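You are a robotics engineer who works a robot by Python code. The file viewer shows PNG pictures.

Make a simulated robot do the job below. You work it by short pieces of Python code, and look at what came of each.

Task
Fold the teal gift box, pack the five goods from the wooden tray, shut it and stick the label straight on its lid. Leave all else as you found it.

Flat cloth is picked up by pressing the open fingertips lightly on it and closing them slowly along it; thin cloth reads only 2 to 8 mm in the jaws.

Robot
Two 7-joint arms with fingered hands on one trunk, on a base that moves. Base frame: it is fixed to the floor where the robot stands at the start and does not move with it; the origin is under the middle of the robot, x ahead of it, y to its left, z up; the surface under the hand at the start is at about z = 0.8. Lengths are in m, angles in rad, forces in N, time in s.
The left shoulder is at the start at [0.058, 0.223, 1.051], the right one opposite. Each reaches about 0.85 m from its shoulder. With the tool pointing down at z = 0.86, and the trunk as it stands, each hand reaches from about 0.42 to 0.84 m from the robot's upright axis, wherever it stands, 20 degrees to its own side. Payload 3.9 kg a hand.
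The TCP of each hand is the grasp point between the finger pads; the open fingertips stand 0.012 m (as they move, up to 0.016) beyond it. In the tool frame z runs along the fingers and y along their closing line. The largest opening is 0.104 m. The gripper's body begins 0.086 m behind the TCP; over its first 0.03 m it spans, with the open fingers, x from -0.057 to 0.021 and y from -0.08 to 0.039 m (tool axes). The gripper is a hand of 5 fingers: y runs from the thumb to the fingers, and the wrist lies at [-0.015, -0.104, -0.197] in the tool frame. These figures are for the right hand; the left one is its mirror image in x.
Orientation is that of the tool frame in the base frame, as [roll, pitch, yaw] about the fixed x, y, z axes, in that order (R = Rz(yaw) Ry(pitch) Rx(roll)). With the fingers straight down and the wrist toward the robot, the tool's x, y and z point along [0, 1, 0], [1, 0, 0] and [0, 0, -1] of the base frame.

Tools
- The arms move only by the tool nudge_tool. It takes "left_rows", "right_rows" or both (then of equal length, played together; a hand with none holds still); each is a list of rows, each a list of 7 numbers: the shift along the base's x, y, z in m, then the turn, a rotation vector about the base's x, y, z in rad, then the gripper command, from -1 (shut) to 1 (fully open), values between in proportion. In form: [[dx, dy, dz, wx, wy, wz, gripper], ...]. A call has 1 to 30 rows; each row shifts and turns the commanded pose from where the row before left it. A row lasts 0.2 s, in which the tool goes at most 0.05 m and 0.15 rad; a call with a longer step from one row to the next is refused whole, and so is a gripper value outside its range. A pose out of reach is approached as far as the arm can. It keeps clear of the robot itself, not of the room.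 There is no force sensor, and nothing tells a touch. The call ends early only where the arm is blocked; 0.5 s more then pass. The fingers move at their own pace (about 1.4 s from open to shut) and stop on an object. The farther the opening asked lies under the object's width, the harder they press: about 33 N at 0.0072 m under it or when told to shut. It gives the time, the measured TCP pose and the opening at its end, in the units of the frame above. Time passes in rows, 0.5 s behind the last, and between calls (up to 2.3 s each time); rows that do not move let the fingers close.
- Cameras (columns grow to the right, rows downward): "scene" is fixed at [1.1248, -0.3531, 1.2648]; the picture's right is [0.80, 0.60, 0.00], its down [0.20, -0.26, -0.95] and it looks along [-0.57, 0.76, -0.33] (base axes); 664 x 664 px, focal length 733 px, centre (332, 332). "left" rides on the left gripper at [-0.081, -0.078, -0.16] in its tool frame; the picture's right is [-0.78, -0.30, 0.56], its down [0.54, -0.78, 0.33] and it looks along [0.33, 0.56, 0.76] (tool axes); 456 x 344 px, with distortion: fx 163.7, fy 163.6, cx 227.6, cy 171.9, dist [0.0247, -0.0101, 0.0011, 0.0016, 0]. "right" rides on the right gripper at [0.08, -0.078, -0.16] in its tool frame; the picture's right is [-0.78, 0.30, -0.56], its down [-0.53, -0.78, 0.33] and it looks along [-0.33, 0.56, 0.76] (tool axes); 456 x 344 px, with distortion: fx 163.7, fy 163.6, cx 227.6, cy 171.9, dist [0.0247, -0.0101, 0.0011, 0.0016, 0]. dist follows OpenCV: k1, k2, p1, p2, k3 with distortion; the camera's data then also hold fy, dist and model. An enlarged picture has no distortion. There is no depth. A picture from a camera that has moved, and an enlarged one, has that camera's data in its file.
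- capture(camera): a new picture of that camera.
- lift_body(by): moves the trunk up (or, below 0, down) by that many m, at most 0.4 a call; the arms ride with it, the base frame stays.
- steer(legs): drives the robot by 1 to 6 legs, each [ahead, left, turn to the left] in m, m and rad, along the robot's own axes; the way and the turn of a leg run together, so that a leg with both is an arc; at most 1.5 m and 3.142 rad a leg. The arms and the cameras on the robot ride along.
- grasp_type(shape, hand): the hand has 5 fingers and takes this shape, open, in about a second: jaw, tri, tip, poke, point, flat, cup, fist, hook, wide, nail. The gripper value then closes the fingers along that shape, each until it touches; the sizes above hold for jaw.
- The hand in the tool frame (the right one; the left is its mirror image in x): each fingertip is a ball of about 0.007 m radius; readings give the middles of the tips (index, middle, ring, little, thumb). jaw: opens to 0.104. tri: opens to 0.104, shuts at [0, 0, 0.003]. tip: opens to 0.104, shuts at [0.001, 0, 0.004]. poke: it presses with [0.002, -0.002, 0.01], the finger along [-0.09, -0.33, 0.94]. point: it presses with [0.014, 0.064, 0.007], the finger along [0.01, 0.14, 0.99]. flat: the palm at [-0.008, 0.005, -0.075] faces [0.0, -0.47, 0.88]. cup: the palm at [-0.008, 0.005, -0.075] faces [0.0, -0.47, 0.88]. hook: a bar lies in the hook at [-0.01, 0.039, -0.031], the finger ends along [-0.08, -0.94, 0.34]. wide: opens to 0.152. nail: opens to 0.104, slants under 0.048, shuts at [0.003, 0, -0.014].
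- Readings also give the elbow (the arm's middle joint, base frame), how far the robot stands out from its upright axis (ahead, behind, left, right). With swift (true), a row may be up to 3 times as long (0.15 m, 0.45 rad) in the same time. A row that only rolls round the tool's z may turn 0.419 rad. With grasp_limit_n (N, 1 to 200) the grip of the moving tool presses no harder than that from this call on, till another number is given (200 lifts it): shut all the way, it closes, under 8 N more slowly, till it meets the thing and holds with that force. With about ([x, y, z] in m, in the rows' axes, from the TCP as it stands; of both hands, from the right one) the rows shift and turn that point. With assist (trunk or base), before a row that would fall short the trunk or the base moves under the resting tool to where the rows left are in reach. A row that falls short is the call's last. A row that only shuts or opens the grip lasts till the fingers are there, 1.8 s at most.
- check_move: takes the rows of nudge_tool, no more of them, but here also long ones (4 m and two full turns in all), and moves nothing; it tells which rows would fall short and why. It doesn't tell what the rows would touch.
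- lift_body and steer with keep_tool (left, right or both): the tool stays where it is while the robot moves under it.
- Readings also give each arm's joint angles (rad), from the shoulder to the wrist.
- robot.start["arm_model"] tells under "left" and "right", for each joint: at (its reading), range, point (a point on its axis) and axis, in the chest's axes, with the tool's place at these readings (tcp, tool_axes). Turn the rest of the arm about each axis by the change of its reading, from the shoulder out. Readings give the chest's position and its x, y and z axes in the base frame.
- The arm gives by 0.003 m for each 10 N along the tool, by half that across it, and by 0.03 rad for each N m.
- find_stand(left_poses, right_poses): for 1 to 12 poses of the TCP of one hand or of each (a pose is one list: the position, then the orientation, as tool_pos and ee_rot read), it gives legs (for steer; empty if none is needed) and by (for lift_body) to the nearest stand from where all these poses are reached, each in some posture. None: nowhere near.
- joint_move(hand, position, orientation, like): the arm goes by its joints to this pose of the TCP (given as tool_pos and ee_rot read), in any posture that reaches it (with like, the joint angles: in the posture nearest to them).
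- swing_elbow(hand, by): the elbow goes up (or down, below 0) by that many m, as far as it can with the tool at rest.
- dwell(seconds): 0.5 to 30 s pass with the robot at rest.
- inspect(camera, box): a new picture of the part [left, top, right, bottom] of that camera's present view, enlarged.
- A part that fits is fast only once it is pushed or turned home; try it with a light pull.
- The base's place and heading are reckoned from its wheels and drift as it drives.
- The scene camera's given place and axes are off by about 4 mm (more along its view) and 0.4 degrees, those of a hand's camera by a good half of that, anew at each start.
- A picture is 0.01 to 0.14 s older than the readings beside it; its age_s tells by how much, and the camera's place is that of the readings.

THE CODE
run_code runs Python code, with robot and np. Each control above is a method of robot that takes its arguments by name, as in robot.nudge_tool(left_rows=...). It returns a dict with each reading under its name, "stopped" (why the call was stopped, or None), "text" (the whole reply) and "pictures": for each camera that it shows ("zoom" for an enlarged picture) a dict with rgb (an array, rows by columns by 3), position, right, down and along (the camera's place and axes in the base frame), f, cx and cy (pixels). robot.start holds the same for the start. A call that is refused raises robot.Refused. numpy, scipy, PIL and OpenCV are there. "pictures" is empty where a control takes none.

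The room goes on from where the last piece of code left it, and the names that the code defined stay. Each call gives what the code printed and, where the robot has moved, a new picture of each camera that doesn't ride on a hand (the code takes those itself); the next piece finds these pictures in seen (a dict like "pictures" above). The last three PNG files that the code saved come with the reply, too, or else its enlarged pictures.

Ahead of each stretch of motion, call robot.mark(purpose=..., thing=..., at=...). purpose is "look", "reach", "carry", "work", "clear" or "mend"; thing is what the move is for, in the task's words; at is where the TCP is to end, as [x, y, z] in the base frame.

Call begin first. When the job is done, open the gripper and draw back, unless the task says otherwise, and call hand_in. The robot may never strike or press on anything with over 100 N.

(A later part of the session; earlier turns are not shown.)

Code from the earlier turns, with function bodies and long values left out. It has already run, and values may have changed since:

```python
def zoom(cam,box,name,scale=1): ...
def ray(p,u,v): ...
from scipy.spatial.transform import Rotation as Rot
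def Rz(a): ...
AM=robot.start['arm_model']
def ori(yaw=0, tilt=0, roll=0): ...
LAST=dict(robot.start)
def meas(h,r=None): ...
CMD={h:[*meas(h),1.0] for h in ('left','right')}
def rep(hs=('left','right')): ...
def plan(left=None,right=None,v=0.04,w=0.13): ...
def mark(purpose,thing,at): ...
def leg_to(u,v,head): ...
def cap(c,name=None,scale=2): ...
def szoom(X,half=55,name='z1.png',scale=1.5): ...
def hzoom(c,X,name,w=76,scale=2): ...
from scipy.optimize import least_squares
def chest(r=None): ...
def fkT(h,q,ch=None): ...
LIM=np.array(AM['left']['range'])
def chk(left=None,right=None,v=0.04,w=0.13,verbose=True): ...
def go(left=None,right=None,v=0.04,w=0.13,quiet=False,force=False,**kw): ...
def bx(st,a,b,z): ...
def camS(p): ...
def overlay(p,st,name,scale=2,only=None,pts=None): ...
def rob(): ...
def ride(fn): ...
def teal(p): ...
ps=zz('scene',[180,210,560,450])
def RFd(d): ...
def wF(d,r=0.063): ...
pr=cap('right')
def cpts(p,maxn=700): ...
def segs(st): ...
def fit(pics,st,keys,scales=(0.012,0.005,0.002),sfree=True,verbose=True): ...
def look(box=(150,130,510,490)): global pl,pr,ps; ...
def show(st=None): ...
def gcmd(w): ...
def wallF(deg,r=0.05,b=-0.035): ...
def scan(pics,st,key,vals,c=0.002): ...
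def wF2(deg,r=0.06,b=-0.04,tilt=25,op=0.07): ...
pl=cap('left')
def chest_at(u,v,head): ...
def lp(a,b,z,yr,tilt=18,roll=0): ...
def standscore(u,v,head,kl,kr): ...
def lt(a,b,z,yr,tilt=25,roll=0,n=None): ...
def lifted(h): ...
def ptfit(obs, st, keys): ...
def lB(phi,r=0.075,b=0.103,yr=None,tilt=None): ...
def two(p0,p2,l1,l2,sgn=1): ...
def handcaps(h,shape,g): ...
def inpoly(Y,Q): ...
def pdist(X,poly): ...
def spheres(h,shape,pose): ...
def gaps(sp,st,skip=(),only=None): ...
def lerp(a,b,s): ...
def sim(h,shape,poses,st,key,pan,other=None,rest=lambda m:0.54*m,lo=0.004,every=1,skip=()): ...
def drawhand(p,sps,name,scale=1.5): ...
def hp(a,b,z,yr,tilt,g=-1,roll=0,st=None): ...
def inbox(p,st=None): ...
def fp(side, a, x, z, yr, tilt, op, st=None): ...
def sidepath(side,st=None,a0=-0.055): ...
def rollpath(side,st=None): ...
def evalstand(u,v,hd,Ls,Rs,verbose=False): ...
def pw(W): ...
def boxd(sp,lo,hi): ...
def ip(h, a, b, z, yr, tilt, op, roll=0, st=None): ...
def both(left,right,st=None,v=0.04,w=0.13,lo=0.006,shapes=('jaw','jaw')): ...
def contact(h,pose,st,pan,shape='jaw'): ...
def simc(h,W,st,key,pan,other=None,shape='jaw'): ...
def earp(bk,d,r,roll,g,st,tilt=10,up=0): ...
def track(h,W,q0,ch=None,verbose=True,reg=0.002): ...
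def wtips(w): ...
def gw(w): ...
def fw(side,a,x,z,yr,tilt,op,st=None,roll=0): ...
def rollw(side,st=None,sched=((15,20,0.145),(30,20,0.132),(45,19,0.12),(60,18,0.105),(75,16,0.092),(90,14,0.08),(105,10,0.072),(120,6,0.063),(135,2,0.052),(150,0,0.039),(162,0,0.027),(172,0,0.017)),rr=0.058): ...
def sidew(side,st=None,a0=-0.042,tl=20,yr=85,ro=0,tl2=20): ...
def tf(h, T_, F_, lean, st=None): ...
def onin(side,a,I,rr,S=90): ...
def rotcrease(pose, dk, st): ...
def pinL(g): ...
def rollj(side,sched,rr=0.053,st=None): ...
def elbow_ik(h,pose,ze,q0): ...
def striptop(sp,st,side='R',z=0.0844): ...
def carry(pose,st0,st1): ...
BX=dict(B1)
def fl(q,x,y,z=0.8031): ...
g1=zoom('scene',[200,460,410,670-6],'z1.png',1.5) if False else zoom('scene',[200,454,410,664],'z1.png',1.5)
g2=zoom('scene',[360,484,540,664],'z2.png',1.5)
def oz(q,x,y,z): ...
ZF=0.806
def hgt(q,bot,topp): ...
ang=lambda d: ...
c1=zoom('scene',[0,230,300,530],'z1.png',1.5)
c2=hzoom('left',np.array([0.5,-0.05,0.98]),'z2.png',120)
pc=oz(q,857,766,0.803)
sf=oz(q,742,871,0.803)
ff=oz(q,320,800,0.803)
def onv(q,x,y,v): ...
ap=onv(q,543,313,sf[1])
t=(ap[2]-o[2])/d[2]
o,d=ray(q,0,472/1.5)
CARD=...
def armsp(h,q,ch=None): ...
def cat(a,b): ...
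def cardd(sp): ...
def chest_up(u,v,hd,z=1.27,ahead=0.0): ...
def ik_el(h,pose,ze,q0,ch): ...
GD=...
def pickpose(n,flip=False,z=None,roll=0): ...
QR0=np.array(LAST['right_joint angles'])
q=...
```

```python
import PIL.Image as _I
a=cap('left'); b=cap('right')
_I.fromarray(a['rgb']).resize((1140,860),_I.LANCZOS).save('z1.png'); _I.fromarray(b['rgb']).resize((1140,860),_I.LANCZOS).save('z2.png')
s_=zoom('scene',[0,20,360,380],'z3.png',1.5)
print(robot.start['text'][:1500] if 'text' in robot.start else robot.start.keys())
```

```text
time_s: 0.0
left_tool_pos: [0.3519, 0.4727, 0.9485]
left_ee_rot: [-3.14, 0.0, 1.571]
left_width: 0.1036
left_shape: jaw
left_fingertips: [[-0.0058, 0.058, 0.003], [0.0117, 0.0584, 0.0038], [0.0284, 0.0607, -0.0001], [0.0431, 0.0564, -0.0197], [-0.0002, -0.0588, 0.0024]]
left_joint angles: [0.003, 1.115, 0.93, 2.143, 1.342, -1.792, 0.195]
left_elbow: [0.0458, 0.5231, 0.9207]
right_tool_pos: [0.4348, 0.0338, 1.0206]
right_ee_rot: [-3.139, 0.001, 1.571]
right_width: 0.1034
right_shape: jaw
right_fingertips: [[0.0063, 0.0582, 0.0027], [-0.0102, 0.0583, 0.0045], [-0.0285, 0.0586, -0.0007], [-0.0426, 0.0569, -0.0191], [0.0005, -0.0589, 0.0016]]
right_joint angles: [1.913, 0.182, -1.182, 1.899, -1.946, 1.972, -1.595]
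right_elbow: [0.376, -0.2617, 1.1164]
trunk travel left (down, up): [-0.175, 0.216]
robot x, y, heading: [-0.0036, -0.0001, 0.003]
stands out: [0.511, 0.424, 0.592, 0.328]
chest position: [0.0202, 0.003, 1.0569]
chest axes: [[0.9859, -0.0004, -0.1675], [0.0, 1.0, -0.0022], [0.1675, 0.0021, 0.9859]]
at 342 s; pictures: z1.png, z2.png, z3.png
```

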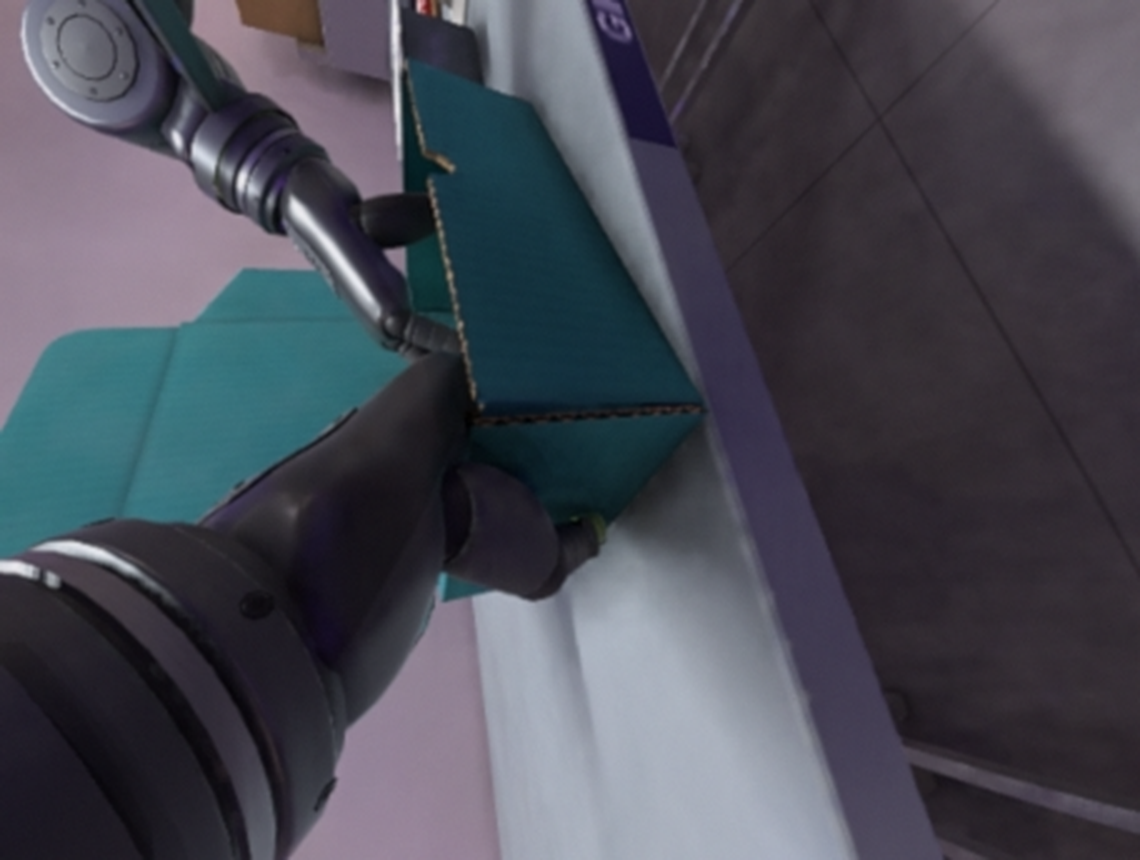

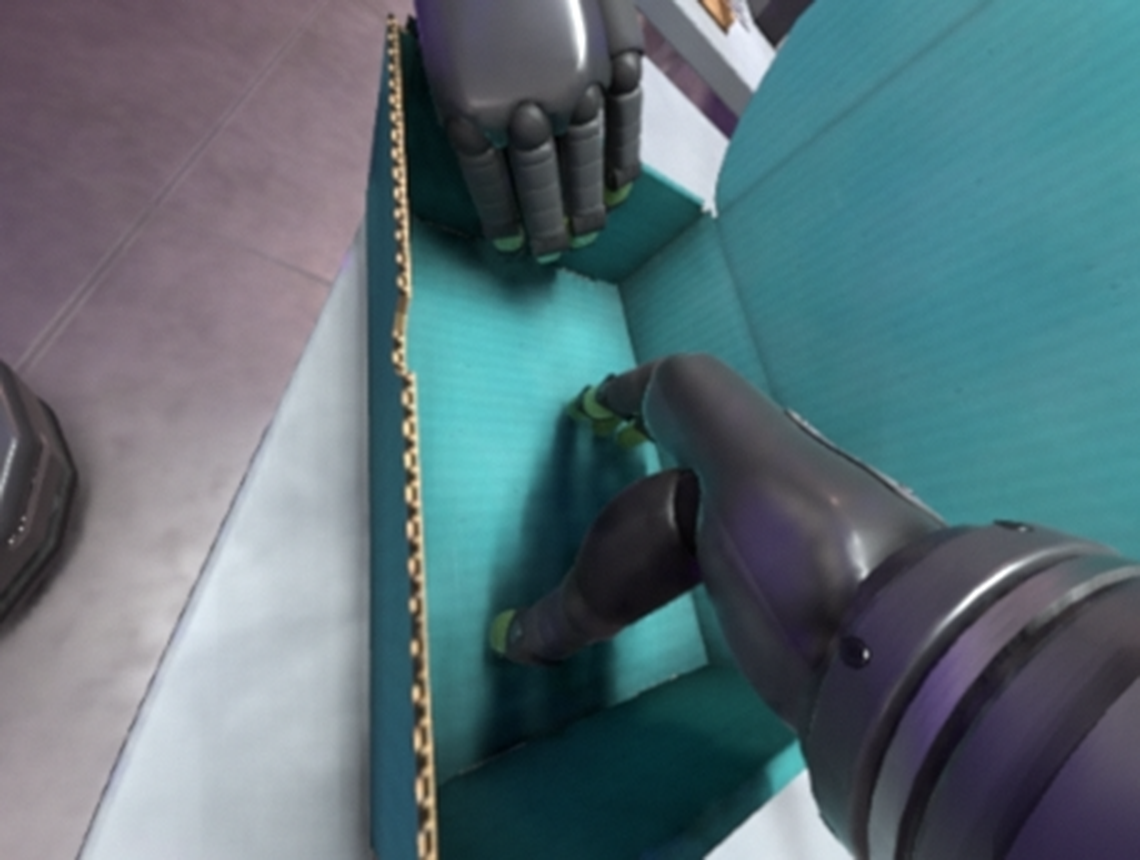

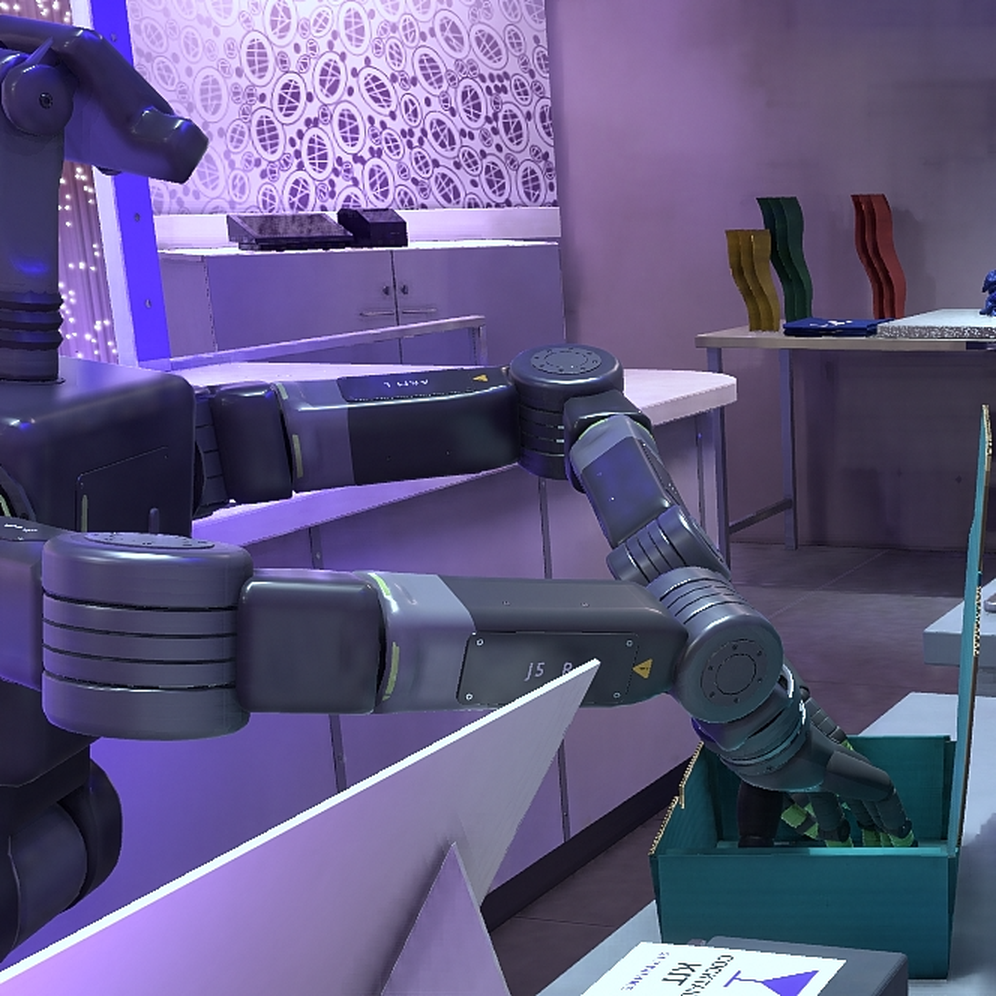

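```python
q=camS(s_); u0,v0,h0=rob()
for px in ((122,820),(90,735),(192,400),(60,915),(208,150)):
    o,d=ray(q,px[0]/1.5,px[1]/1.5); t=((np.array([u0,v0])-o[:2])@d[:2])/(d[:2]@d[:2]); X=o+d*t; print(px,(Rz(-np.radians(h0))@(X-[u0,v0,0])).round(3))
def pickpose(n,z=None):
    u,v,y=GD[n]
    if n in('blue','green','red'):
        return (np.array([u-0.002*np.cos(np.radians(y)),v-0.002*np.sin(np.radians(y)),z or ZF+0.018]),ori(y-90,0,0),gcmd(0.056))
    R_=ori(y,0,0); return (np.array([u,v,z or ZF+(0.014 if n=='orange' else 0.0125)])-R_[:,0]*0.006,R_,gcmd(0.1 if n=='orange' else 0.075))
QL0=np.array(LAST['left_joint angles'])
BP={**BX,'u':0.67,'v':0.46,'yaw':5,'SL':90,'IL':180,'eFL':90,'eBL':90}
def chest_l(u,v,hd,dz=0):
    cp,cR=chest_at(u,v,hd); return cp+[0,0,dz],cR
for st_,dz in (((0.17,0.17,-45),0.0),((0.17,0.15,-40),0.08),((0.2,0.13,-30),0.08)):
    ch=chest_l(*st_,dz); sh=fkT('left',QL0,ch)[2][1]; print(st_,dz,'shoulder',sh.round(3))
    for n,w_ in [(n,pickpose(n)) for n in GD]+[('place%.2f'%b,hp(0.016,b,0.822,-90,0,0,0,BP)) for b in (-0.06,0.06)]+[('front',hp(-0.045,0,0.818,-90,0,0,0,BP))]:
        q,e=ik_el('left',w_,1.0+dz*0.6,np.array([1.0,0.9,-1,1.3,2.0,-0.8,-1.0]),ch); A_=armsp('left',q,ch); G_=min(gaps(A_,BP).items(),key=lambda x:x[1][0])
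        print(' ',n,q.round(2),round(e,3),fkT('left',q,ch)[2][3].round(2),cardd(A_),G_[0],round(G_[1][0]*1000))
```

```text
(122, 820) [0.066 0.03  0.801]
(90, 735) [0.054 0.025 0.868]
(192, 400) [0.145 0.057 1.106]
(60, 915) [0.019 0.009 0.733]
(208, 150) [0.173 0.064 1.272]
(0.17, 0.17, -45) 0.0 shoulder [0.363 0.287 1.055]
  blue [ 1.4   1.   -1.19  1.54  1.79 -1.14 -0.71] 0.0 [0.68 0.35 1.  ] (180, 'fore') dustR 28
  green [ 1.47  0.81 -1.27  1.46  1.7  -1.09 -0.55] 0.0 [0.69 0.28 1.  ] (142, 'fore') dustR 31
  red [ 1.51  0.6  -1.31  1.31  1.61 -1.05 -0.42] 0.0 [0.68 0.21 1.  ] (111, 'fore') dustR 61
  orange [ 1.5   0.65 -1.28  1.22  0.78 -1.33  1.1 ] 0.0 [0.68 0.23 1.  ] (140, 'fore') dustR 49
  purple [ 1.54  0.17 -1.06  0.54  0.66 -1.13  0.71] 0.0 [0.62 0.09 1.  ] (28, 'elbow') table 138
  place-0.06 [ 1.99  2.28 -1.75  1.89  2.   -1.34 -1.13] 0.0 [0.41 0.61 1.  ] (237, 'upper') lid 22
  place0.06 [ 1.97  2.36 -1.68  1.59  2.05 -1.57 -1.45] 0.0 [0.38 0.61 1.  ] (237, 'upper') dustL 22
  front [ 1.93  2.52 -1.7   1.96  2.03 -1.43 -1.29] 0.0 [0.33 0.61 1.  ] (237, 'upper') lid 83
(0.17, 0.15, -40) 0.08 shoulder [0.352 0.283 1.135]
  blue [ 1.3   0.88 -1.26  1.44  1.78 -1.03 -0.85] 0.0 [0.66 0.34 1.05] (173, 'fore') dustR 46
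  green [ 1.37  0.7  -1.35  1.36  1.7  -0.96 -0.68] 0.0 [0.67 0.28 1.05] (131, 'fore') dustR 55
  red [ 1.42  0.49 -1.39  1.22  1.62 -0.92 -0.54] 0.0 [0.66 0.21 1.05] (93, 'fore') dustR 84
  orange [ 1.41  0.54 -1.35  1.1   0.73 -1.16  1.12] 0.0 [0.66 0.22 1.05] (121, 'fore') dustR 75
  purple [ 1.54 -0.06 -1.63  0.13  1.24 -0.81  0.61] 0.001 [0.57 0.05 1.07] (-50, 'elbow') table 170
  place-0.06 [ 2.17  2.2  -2.09  1.78  1.9  -1.23 -1.26] 0.0 [0.41 0.6  1.05] (264, 'upper') lid 22
  place0.06 [ 2.14  2.26 -1.96  1.48  1.97 -1.47 -1.58] 0.0 [0.39 0.6  1.05] (264, 'upper') dustL 22
  front [ 2.07  2.42 -1.98  1.85  1.92 -1.33 -1.41] 0.0 [0.33 0.6  1.05] (264, 'upper') lid 83
(0.2, 0.13, -30) 0.08 shoulder [0.356 0.293 1.135]
  blue [ 1.37  0.7  -1.37  1.44  1.77 -1.02 -0.83] 0.0 [0.67 0.34 1.05] (174, 'fore') dustR 42
  green [ 1.42  0.51 -1.42  1.35  1.69 -0.96 -0.66] 0.0 [0.67 0.28 1.05] (133, 'fore') dustR 51
  red [ 1.44  0.3  -1.45  1.19  1.62 -0.92 -0.53] 0.0 [0.66 0.21 1.05] (94, 'fore') dustR 83
  orange [ 1.44  0.34 -1.41  1.08  0.72 -1.16  1.13] 0.0 [0.66 0.22 1.05] (122, 'fore') dustR 73
  purple [ 1.53 -0.25 -1.65  0.13  1.21 -0.8   0.64] 0.004 [0.57 0.05 1.07] (-47, 'elbow') table 169
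  place-0.06 [ 2.3   2.04 -2.25  1.82  1.9  -1.21 -1.23] 0.0 [0.41 0.61 1.05] (269, 'upper') lid 22
  place0.06 [ 2.24  2.12 -2.1   1.53  1.97 -1.44 -1.55] 0.0 [0.39 0.61 1.05] (269, 'upper') dustL 22
  front [ 2.13  2.26 -2.08  1.89  1.91 -1.31 -1.38] 0.0 [0.33 0.61 1.05] (269, 'upper') lid 83
at 342 s; pictures: none, as the robot has not moved
```

```python
BX.update(u=0.5008,v=0.4715,yaw=16.9,eFL=90,eBL=90,SL=90,IL=180)
def relpose(x,y,z,yaw,tilt,g,roll=0,st=None):
    u,v,h=st or rob(); return (np.array([u,v,0])+Rz(np.radians(h))@[x,y,z],ori(h+yaw,tilt,roll),g)
pR,RR,_=CMD['right']
RA=[(pR+[0,0,0.03],RR,0.9),(pR+[-0.005,-0.005,0.115],RR,0.8),relpose(0.54,-0.2,1.02,42,10,0.8),relpose(0.48,-0.25,1.15,25,25,0.8)]
pL,RL,_=CMD['left']; LA=[(pL+[0,-0.002,0.0135],RL,-1,2)]
both(LA,RA,shapes=('wide','jaw'),lo=0.006) if False else None
P_,n=plan(None,RA,0.045,0.13); Q=track('right',P_['right'][::2]+[P_['right'][-1]],LAST['right_joint angles'])
for w_ in P_['right'][:6]:
    G_=gaps(spheres('right','jaw',w_),BX); print({k:(round(v[0]*1000),str(v[1])) for k,v in G_.items() if v[0]<0.012})
STP=(0.22,0.04,-25)
qr=Q[-1]
for s in np.linspace(0,1,6):
    st_=np.array([0.093,0.534,3.3])*(1-s)+np.array(STP)*s; ch=chest_at(*st_); p,R_,J=fkT('right',qr,ch)
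    print(st_.round(2),p.round(2),cardd(cat(armsp('right',qr,ch),spheres('right','jaw',(p,R_,0.8)))))
print(chk(LA,RA,0.045))
```

```text
[ 1.78  0.74 -1.72  1.42  1.91 -0.86 -0.49] 0.0 elbow [0.3  0.1  1.06]
[ 1.92  0.75 -1.67  1.44  1.96 -1.01 -0.44] 0.0 elbow [0.29 0.09 1.1 ]
[ 2.06  0.95 -1.66  1.7   1.85 -0.96 -0.1 ] 0.0 elbow [0.26 0.03 1.12]
[ 2.2   1.1  -1.61  1.87  1.74 -0.99  0.17] 0.0 elbow [ 0.22 -0.01  1.13]
[ 2.32  1.22 -1.55  1.98  1.66 -1.05  0.37] 0.0 elbow [ 0.18 -0.03  1.13]
[ 2.39  1.25 -1.51  2.01  1.63 -1.09  0.46] 0.0 elbow [ 0.17 -0.04  1.13]
{}
{}
{}
{}
{}
{}
[0.09 0.53 3.3 ] [0.59 0.31 1.15] (207, 'fore')
[ 0.12  0.44 -2.36] [0.59 0.17 1.15] (107, 'tt')
[ 0.14  0.34 -8.02] [0.58 0.02 1.15] (51, 'tt')
[  0.17   0.24 -13.68] [ 0.58 -0.12  1.15] (54, 'tt')
[  0.19   0.14 -19.34] [ 0.56 -0.26  1.15] (61, 'tt')
[  0.22   0.04 -25.  ] [ 0.55 -0.39  1.15] (71, 'tt')
10 rows; every row is in reach
True
at 344 s; pictures: scene
```

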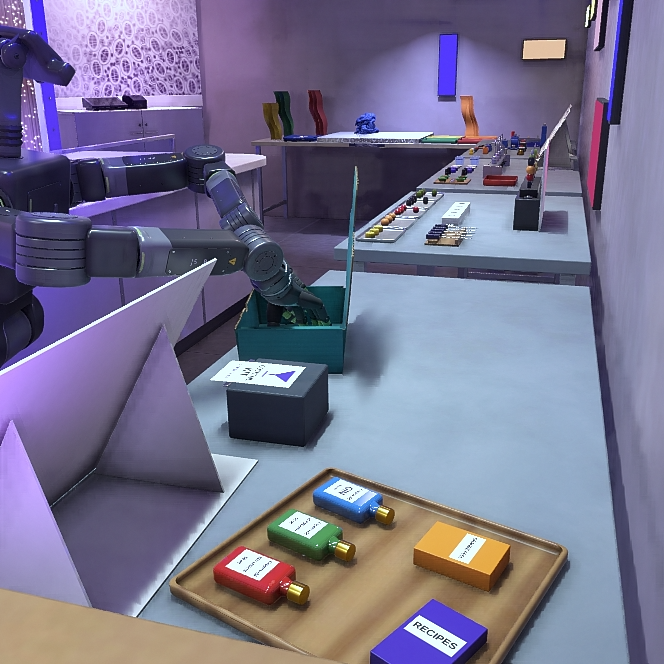

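```python
qs=camS(seen['scene']); o1,d1=ray(qs,0,592); _,d2=ray(qs,300,663); nrm=np.cross(d1,d2)
o,d=ray(camS(c2),436/2,97/2); X=o+d*((o1-o)@nrm)/(d@nrm); print('far top corner',X.round(3))
print([(o1+dd*(X[2]-o1[2])/dd[2]).round(3) for dd in (d1,d2)])
RA[-1]=relpose(0.43,-0.21,1.16,25,25,0.8); RA[-2]=relpose(0.52,-0.18,1.03,42,10,0.8)
P_,n=plan(None,RA,0.045,0.13); Q=track('right',P_['right'],LAST['right_joint angles'],verbose=False); print(Q[-1].round(2),fkT('right',Q[-1])[2][3].round(2)); print(chk(LA,RA,0.045))
```

```text
far top corner [ 1.009 -0.601  1.141]
[array([ 0.807, -0.601,  1.141]), array([ 0.887, -0.601,  1.141])]
[ 2.5   1.23 -1.5   2.16  1.63 -1.17  0.66] [ 0.17 -0.04  1.14]
10 rows; every row is in reach
True
at 346 s; pictures: scene
```

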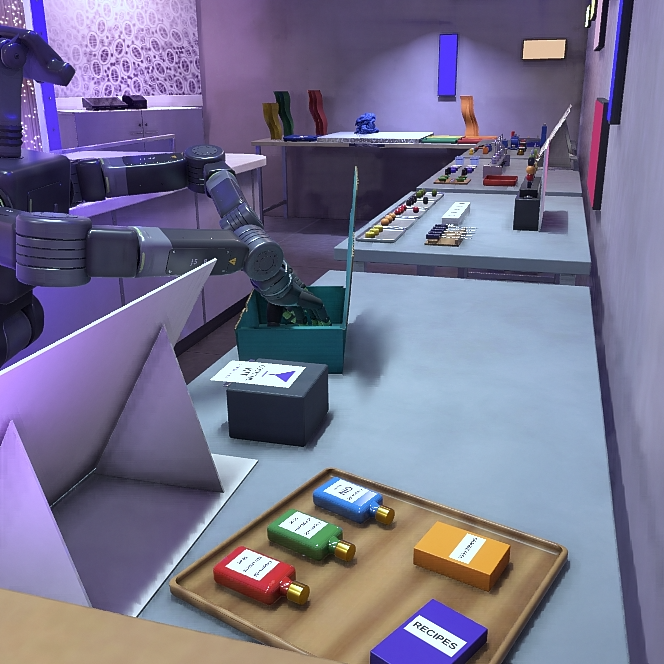

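```python
mark('clear','teal gift box',RA[-1][0])
go(LA,RA,v=0.045)
look(); B1=fit([pl,pr,ps],BX,['u','v','yaw','F','Bk'],sfree=False); show(B1)
print(inbox(meas('left')[0],B1))
```

```text
t 349.3 stopped: None
left pos [0.4598 0.5826 0.8205] err mm [-1.7 -3.3  0. ] rot err [0.    0.006 0.002] w 0.0078 elbow [0.14 0.87 1.07] q [ 1.82  0.49 -1.88  1.72  0.98 -0.52 -0.11]
right pos [0.3592 0.3377 1.1622] err mm [ 1.2 -2.3  2.2] rot err [-0.001 -0.003 -0.005] w 0.0947 elbow [ 0.17 -0.04  1.14] q [ 2.53  1.24 -1.5   2.15  1.65 -1.18  0.65]
{'u': 0.5013, 'v': 0.4676, 'yaw': 15.8, 'F': 82.6, 'Bk': 85.7} inliers [0.69, 0.44, 0.56] scene off [0. 0. 0.]
[-0.0085  0.1219  0.8205]
at 349 s; pictures: scene, z1.png, z2.png, z3.png
```

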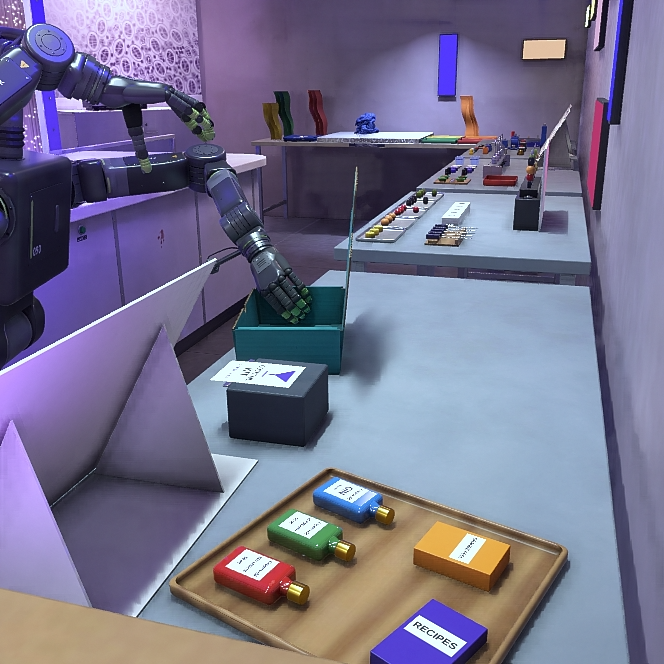

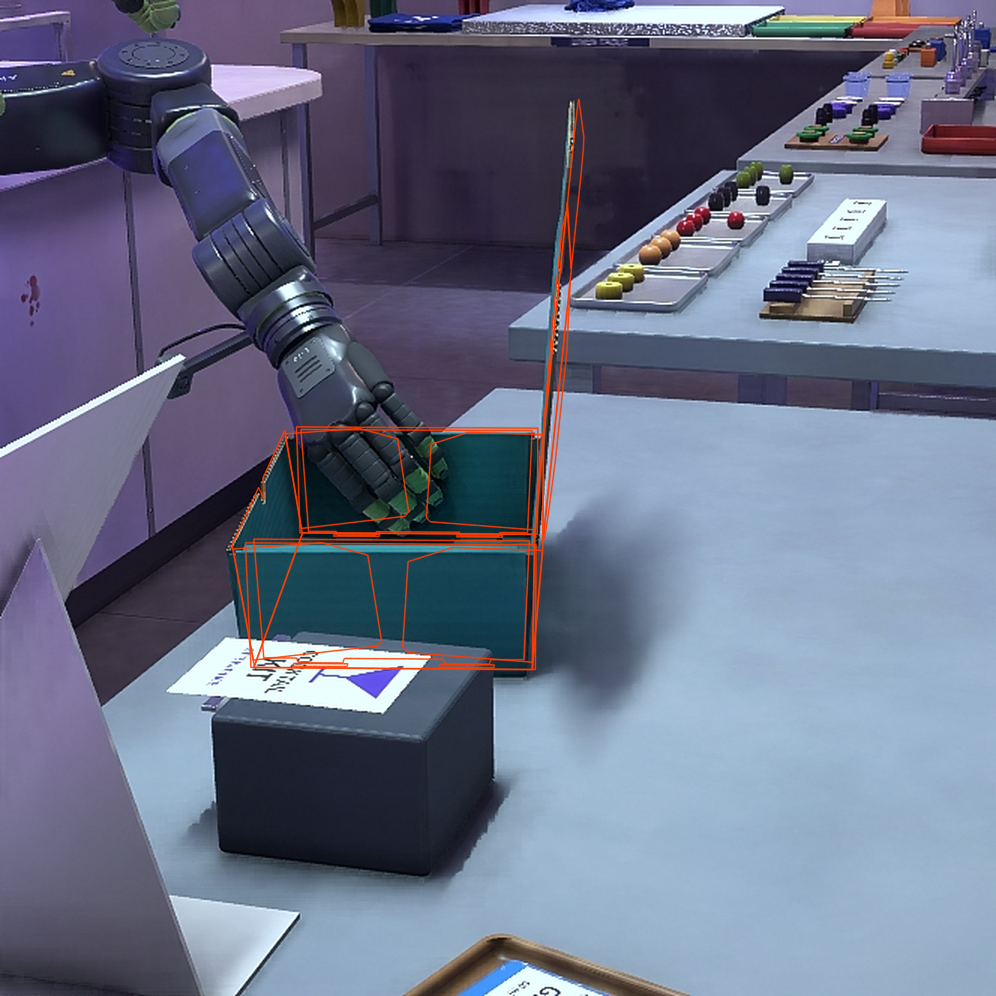

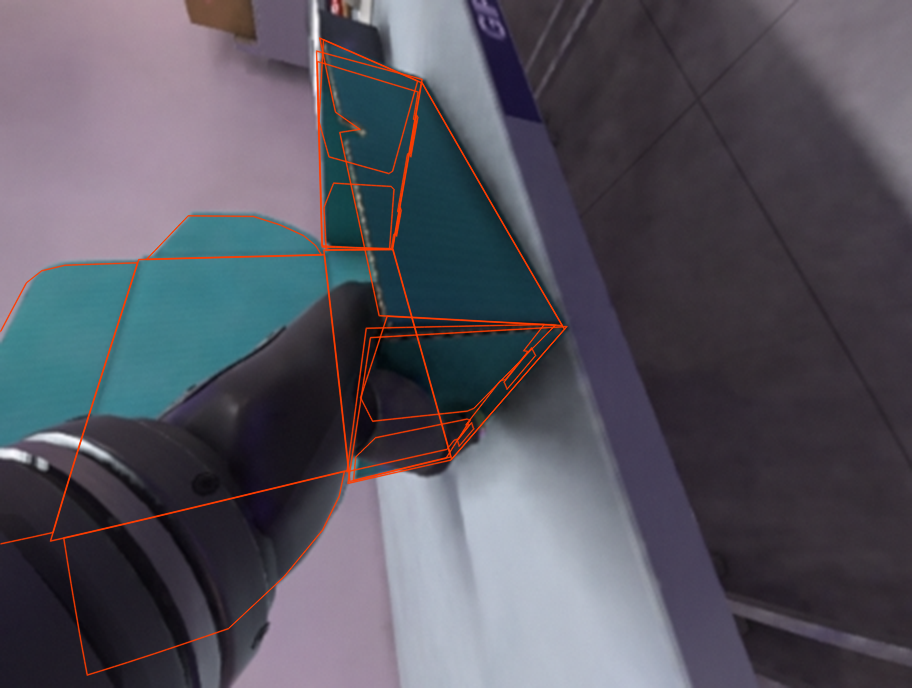

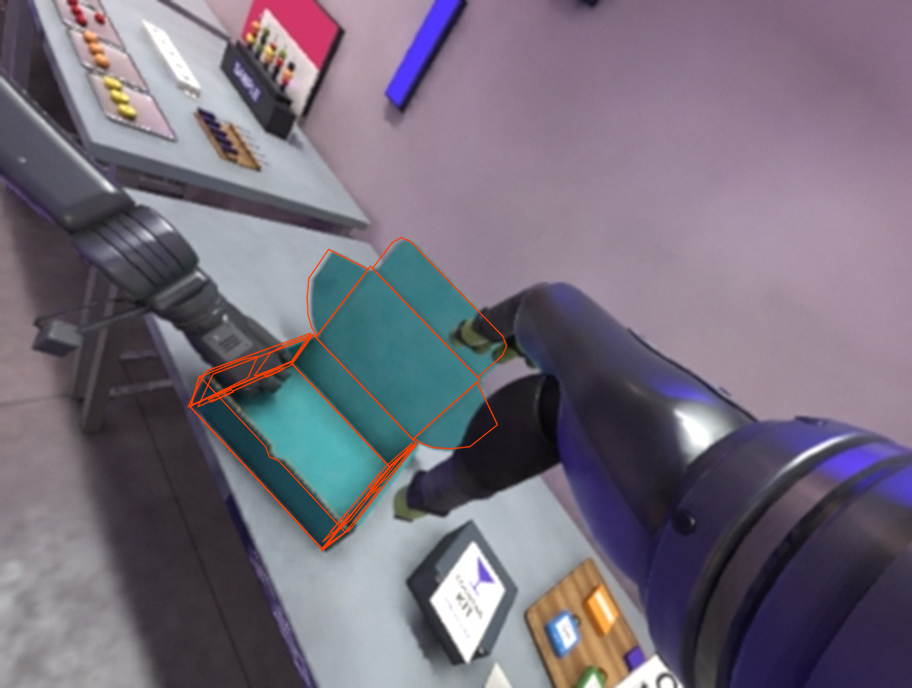

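```python
BX=dict(B1)
lab_r=hzoom('right',np.array([0.56,0.155,0.875]),'z1.png',100)
tray_r=hzoom('right',np.array([0.79,-0.1,0.82]),'z2.png',90)
lab_s=szoom(np.array([0.56,0.155,0.86]),70,'z3.png')
```

```text
at 349 s; pictures: z1.png, z2.png, z3.png
```

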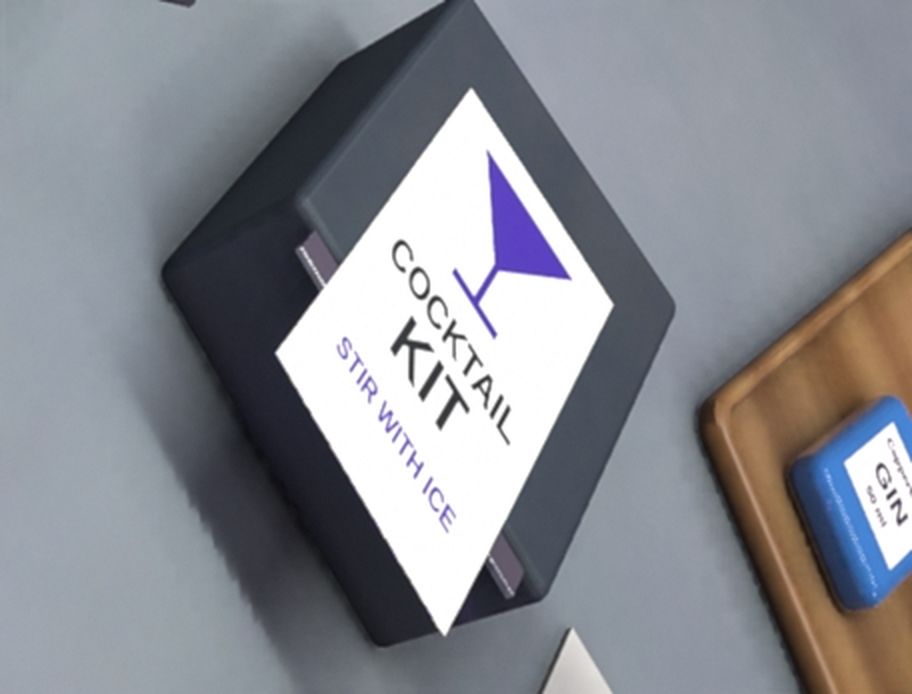

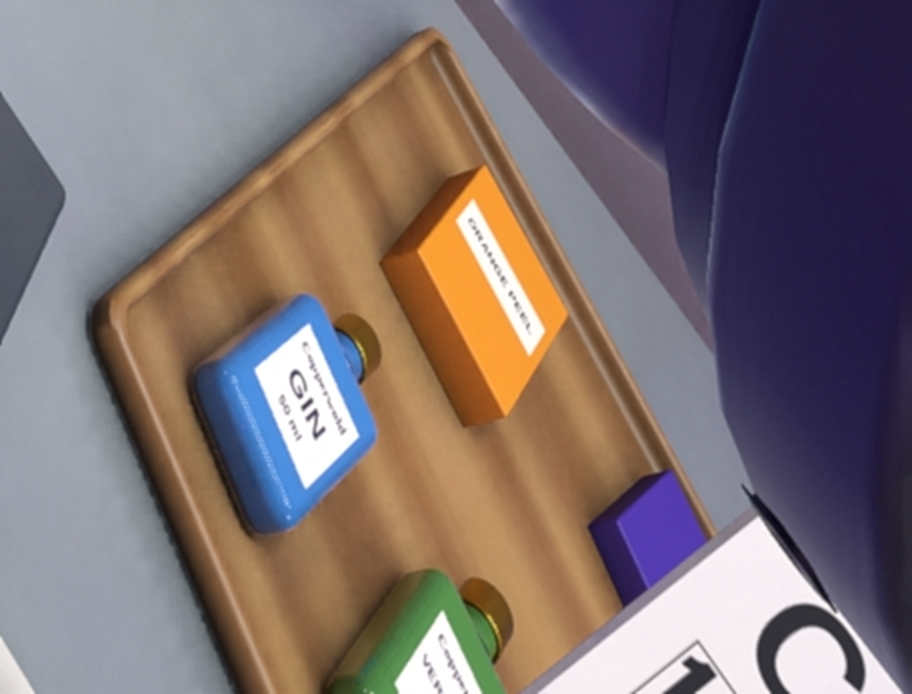

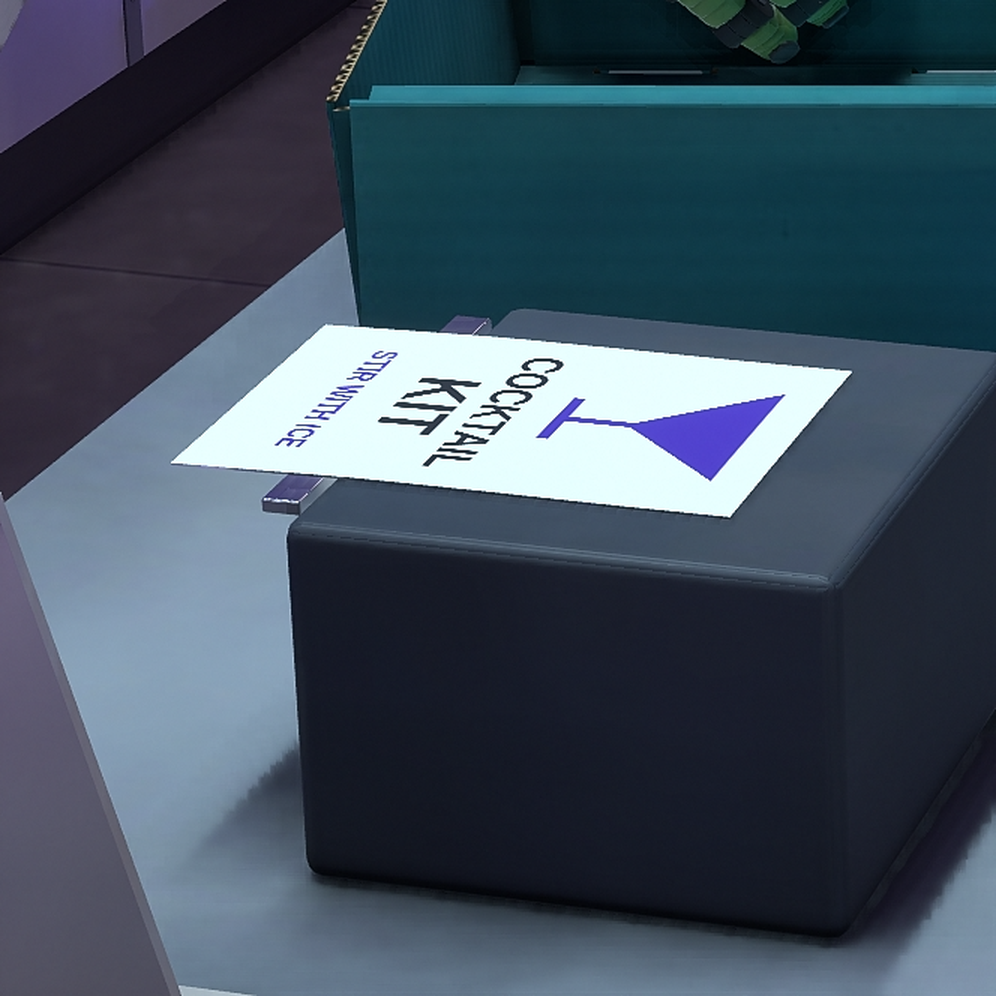

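```python
def tri2(obs):
    A_=np.zeros((3,3)); b_=np.zeros(3); L=[]
    for p,x,y,k in obs:
        o,d=ray(camS(p),x/k,y/k); d=d/np.linalg.norm(d); M=np.eye(3)-np.outer(d,d); A_+=M; b_+=M@o; L.append((M,o))
    X=np.linalg.solve(A_,b_); return X,max(np.linalg.norm(M@(X-o)) for M,o in L)
for n,a,b in (('lab FL',(471,88),(853,371)),('lab FR',(613,304),(730,517)),('lab NR',(445,635),(171,463)),('lab NL',(275,353),(326,324))):
    X,e=tri2([(lab_r,*a,2),(lab_s,*b,1.5)]); print(n,X.round(4),round(e*1000,1))
for n,a,b,g_ in (('blue',(309,323),(803,172),g1),('blue',(359,435),(720,230),g1),('blue',(305,491),(585,177),g1),('blue',(254,371),(668,119),g1),('or',(413,250),(428,207),g2),('or',(486,166),(832,341),g2),('or',(568,315),(721,504),g2),('or',(505,417),(297,353),g2),('pu',(614,520),(403,635),g2),('pu',(668,470),(708,802),g2),('traycorner',(103,312),(620,70),g1)):
    X,e=tri2([(tray_r,*a,2),(g_,*b,1.5)]); print(n,X.round(4),round(e*1000,1))
```

```text
lab FL [0.6141 0.1985 0.8763] 3.1
lab FR [0.6161 0.1227 0.8761] 3.5
lab NR [0.5035 0.1184 0.8744] 3.7
lab NL [0.5009 0.1948 0.8745] 3.3
blue [ 0.7634 -0.0181  0.827 ] 3.1
blue [ 0.7516 -0.0479  0.8271] 3.5
blue [ 0.7145 -0.0345  0.8264] 3.3
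blue [ 0.7257 -0.0042  0.8268] 2.8
or [ 0.8457 -0.0531  0.8241] 2.5
or [ 0.9225 -0.0758  0.8254] 2.6
or [ 0.9079 -0.1277  0.825 ] 2.6
or [ 0.8313 -0.1063  0.8248] 3.1
pu [ 0.861  -0.1678  0.8181] 2.9
pu [ 0.9127 -0.1924  0.8179] 2.7
traycorner [0.6987 0.0419 0.8104] 2.2
at 349 s; pictures: none, as the robot has not moved
```

```python
BT={**BX,'u':0.70,'v':0.445,'yaw':5.0}
u0,v0,h0=rob(); rel=inbox(np.array([u0,v0,0]),BX); tg=bx(BT,rel[0],rel[1],0); hd=h0+BT['yaw']-BX['yaw']; print(tg,hd,leg_to(tg[0],tg[1],hd))
mark('carry','teal gift box',bx(BT,-0.0085,0.122,0.8205))
r=ride(lambda:robot.steer(legs=[leg_to(tg[0],tg[1],hd)]))
rep(); look((230,130,590,490)); B1=fit([pl,pr,ps],BT,['u','v','yaw','F','Bk'],sfree=True); show(B1)
print(inbox(meas('left')[0],B1))
```

```text
[0.0912979  0.52515312 0.        ] 4.115179750136845 [0.21595086904955055, 0.05838075543305121, -0.18911071364984855]
(np.float64(0.08615374830248128), np.float64(0.5226535483983943), np.float64(3.8350442774422455)) None []
t 351.5 stopped: None
left pos [0.6778 0.5596 0.8215] err mm [-0.5 -3.6  1. ] rot err [-0.001  0.006  0.001] w 0.0084 elbow [0.42 0.91 1.07] q [ 1.82  0.49 -1.88  1.72  0.98 -0.52 -0.11]
right pos [0.5301 0.3414 1.1623] err mm [ 0.9 -0.5  2.3] rot err [-0.002 -0.003 -0.005] w 0.0947 elbow [0.27 0.01 1.14] q [ 2.53  1.23 -1.5   2.15  1.65 -1.18  0.65]
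{'u': 0.6943, 'v': 0.4317, 'yaw': 3.5, 'F': 81.5, 'Bk': 85.3} inliers [0.34, 0.63, 0.57] scene off [ 0.1 -2.3  0.3]
[-0.0087  0.1287  0.8215]
at 351 s; pictures: scene, z1.png, z2.png, z3.png
```

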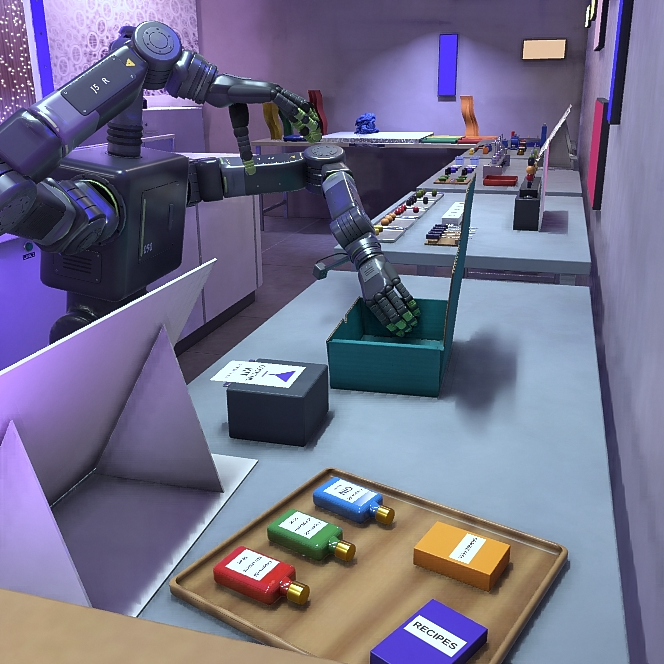

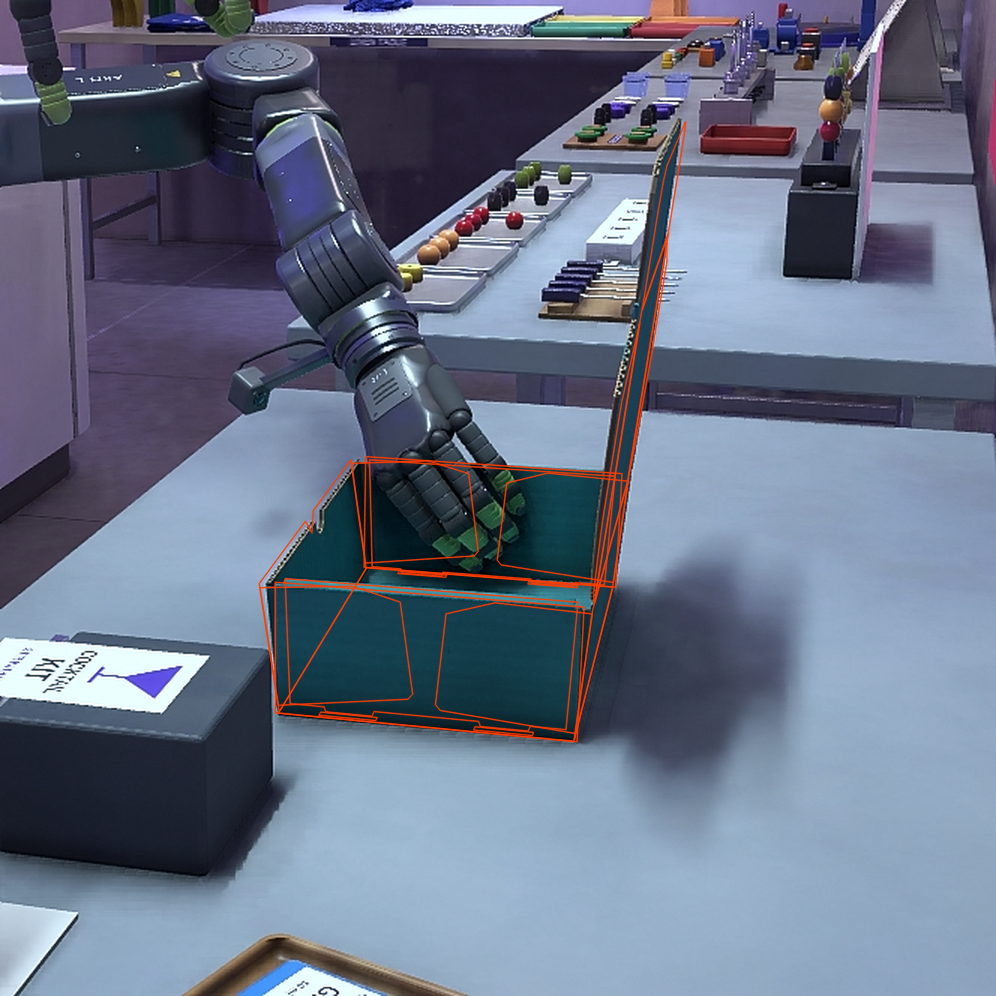

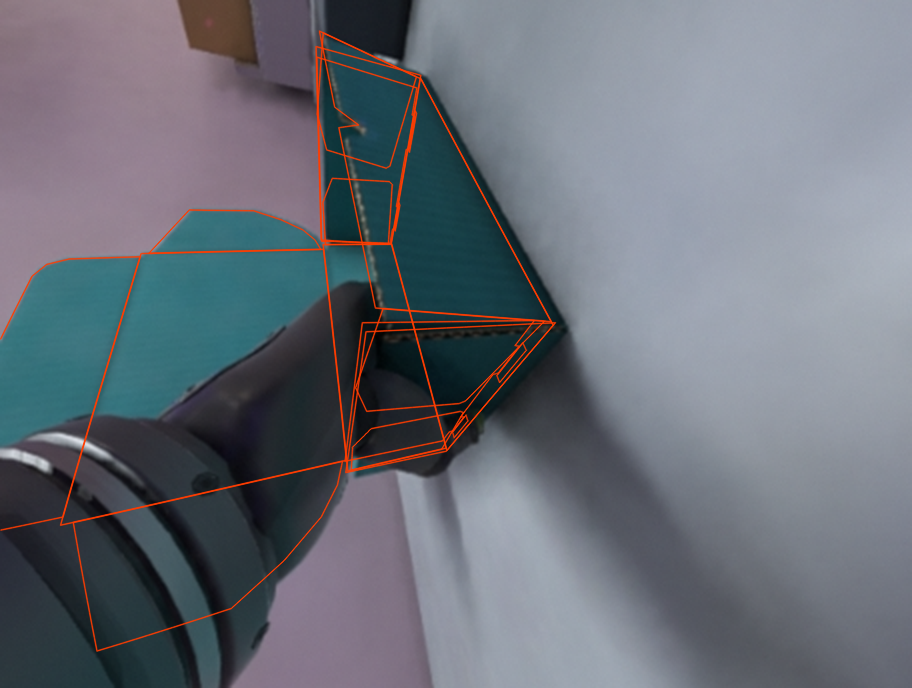

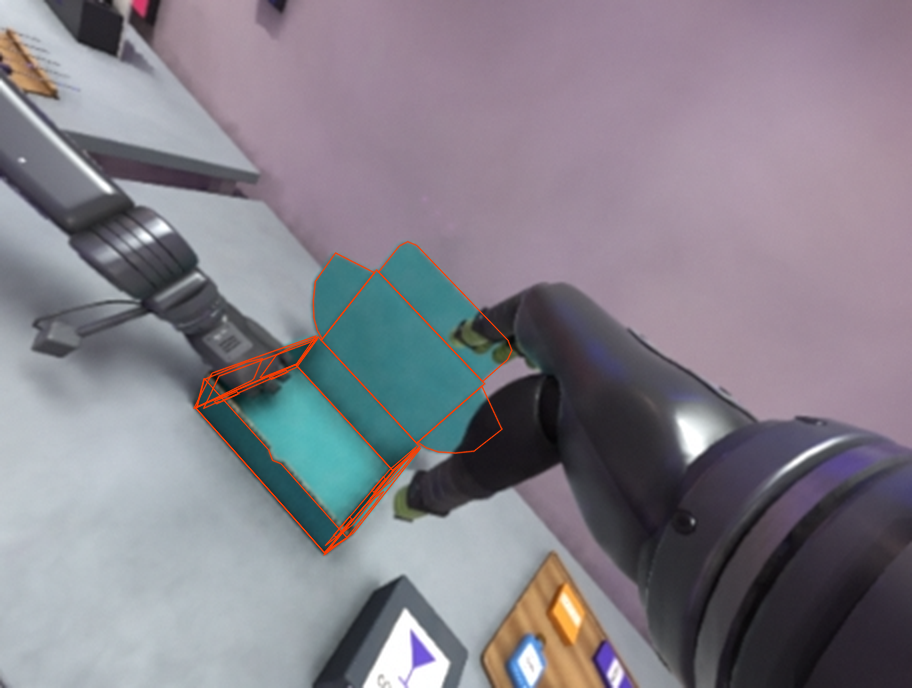

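```python
BX=dict(B1); BX.update(v=0.436,F=83)
pL,RL,_=CMD['left']; a_=bx(BX,1,0,0)-bx(BX,0,0,0)
LC=[(None,None,gw(0.02),1),(pL+[0,0,0.03]-0.006*a_+[0,-0.003,0],RL,gw(0.034)),(pL+[0,0,0.09]-0.03*a_,ori(BX['yaw']-86,0,28),gw(0.05)),relpose(0.53,0.11,0.96,-68,0,gw(0.07),12),relpose(0.475,0.2,0.97,-42,0,gw(0.1),0)]
P_,n=plan(LC,None,0.045,0.13); Q=track('left',P_['left'],LAST['left_joint angles'],verbose=False); print(n,Q[::3].round(2),Q[-1].round(2))
for w_ in P_['left'][1:7]:
    G_=gaps(spheres('left','wide',w_),BX); print({k:(round(v[0]*1000),str(v[1])) for k,v in G_.items() if v[0]<0.01})
ql=Q[-1]; qr=np.array(LAST['right_joint angles']); s0=np.array(rob())
for s in np.linspace(0,1,7):
    st_=s0*(1-s)+np.array(STP)*s; ch=chest_at(*st_); out=[]
    for h,q_,sh,g in (('left',ql,'wide',gw(0.1)),('right',qr,'jaw',0.8)):
        p,R_,J=fkT(h,q_,ch); sp=cat(armsp(h,q_,ch),spheres(h,sh,(p,R_,g))); G_=min(gaps(sp,BX).items(),key=lambda x:x[1][0]); out+=[p.round(2),cardd(sp),G_[0],round(G_[1][0]*1000)]
    print(st_.round(2),*out)
print(chk(LC,None,0.045))
```

```text
12 [[ 1.81  0.5  -1.89  1.72  0.98 -0.51 -0.12]
 [ 1.98  0.53 -1.77  1.74  1.53 -0.7  -0.38]
 [ 2.07  0.73 -1.74  1.8   1.72 -0.87 -0.27]
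 [ 2.16  0.95 -1.76  1.92  1.76 -0.98 -0.01]] [ 2.22  1.1  -1.78  2.01  1.75 -1.05  0.19]
{}
{}
{}
{}
{}
{}
[0.09 0.52 3.84] [0.55 0.75 0.97] (660, 'f0') table 158 [0.53 0.34 1.16] (222, 'elbow') tuck 230
[ 0.11  0.44 -0.97] [0.59 0.63 0.97] (543, 'f0') outL 82 [0.53 0.22 1.16] (173, 'tt') tuck 253
[ 0.13  0.36 -5.78] [0.62 0.51 0.97] (428, 'f0') outL 78 [0.54 0.11 1.16] (96, 'tt') table 284
[  0.15   0.28 -10.58] [0.66 0.39 0.97] (319, 'palm') lid 67 [ 0.54 -0.01  1.16] (87, 'tt') table 282
[  0.18   0.2  -15.39] [0.69 0.27 0.97] (220, 'palm') dustR 47 [ 0.53 -0.12  1.16] (90, 'tt') table 280
[  0.2    0.12 -20.19] [0.71 0.14 0.97] (133, 'cam') dustR 106 [ 0.53 -0.23  1.16] (95, 'tt') table 279
[  0.22   0.04 -25.  ] [0.74 0.02 0.97] (75, 'cam') tuck 122 [ 0.52 -0.34  1.16] (101, 'tt') table 277
12 rows; every row is in reach
True
at 351 s; pictures: scene
```

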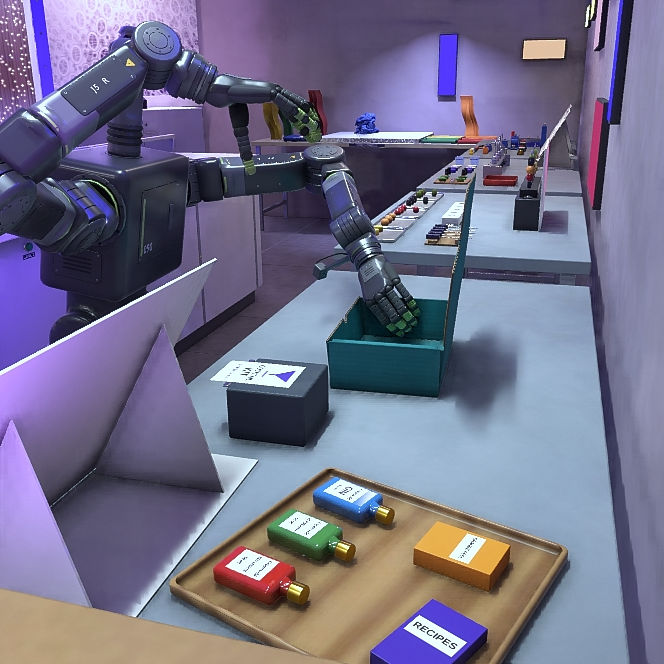

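```python
LC[-1]=relpose(0.45,0.2,0.97,-42,0,gw(0.1),0); LC[-2]=relpose(0.52,0.11,0.96,-68,0,gw(0.07),12)
mark('clear','teal gift box',LC[-1][0])
go(LC,None,v=0.045)
look((230,130,590,490)); B1=fit([pl,pr,ps],BX,['u','v','yaw','F','Bk'],sfree=True)
z1=hzoom('right',bx(B1,0,0.11,0.83),'z1.png',76)
z2=szoom(bx(B1,0,0.05,0.85),62,'z2.png')
overlay(pl,B1,'z3.png')
```

```text
t 355.2 stopped: None
left pos [0.5198 0.7452 0.9722] err mm [-2.  -7.1  2.2] rot err [-0.006  0.002  0.   ] w 0.0968 elbow [0.25 1.05 1.13] q [ 2.31  1.13 -1.84  2.11  1.75 -1.03  0.27]
{'u': 0.6913, 'v': 0.4329, 'yaw': 3.7, 'F': 85.2, 'Bk': 86.2} inliers [0.85, 0.48, 0.84] scene off [-4.7 -1.8  0.7]
at 355 s; pictures: scene, z1.png, z2.png, z3.png
```

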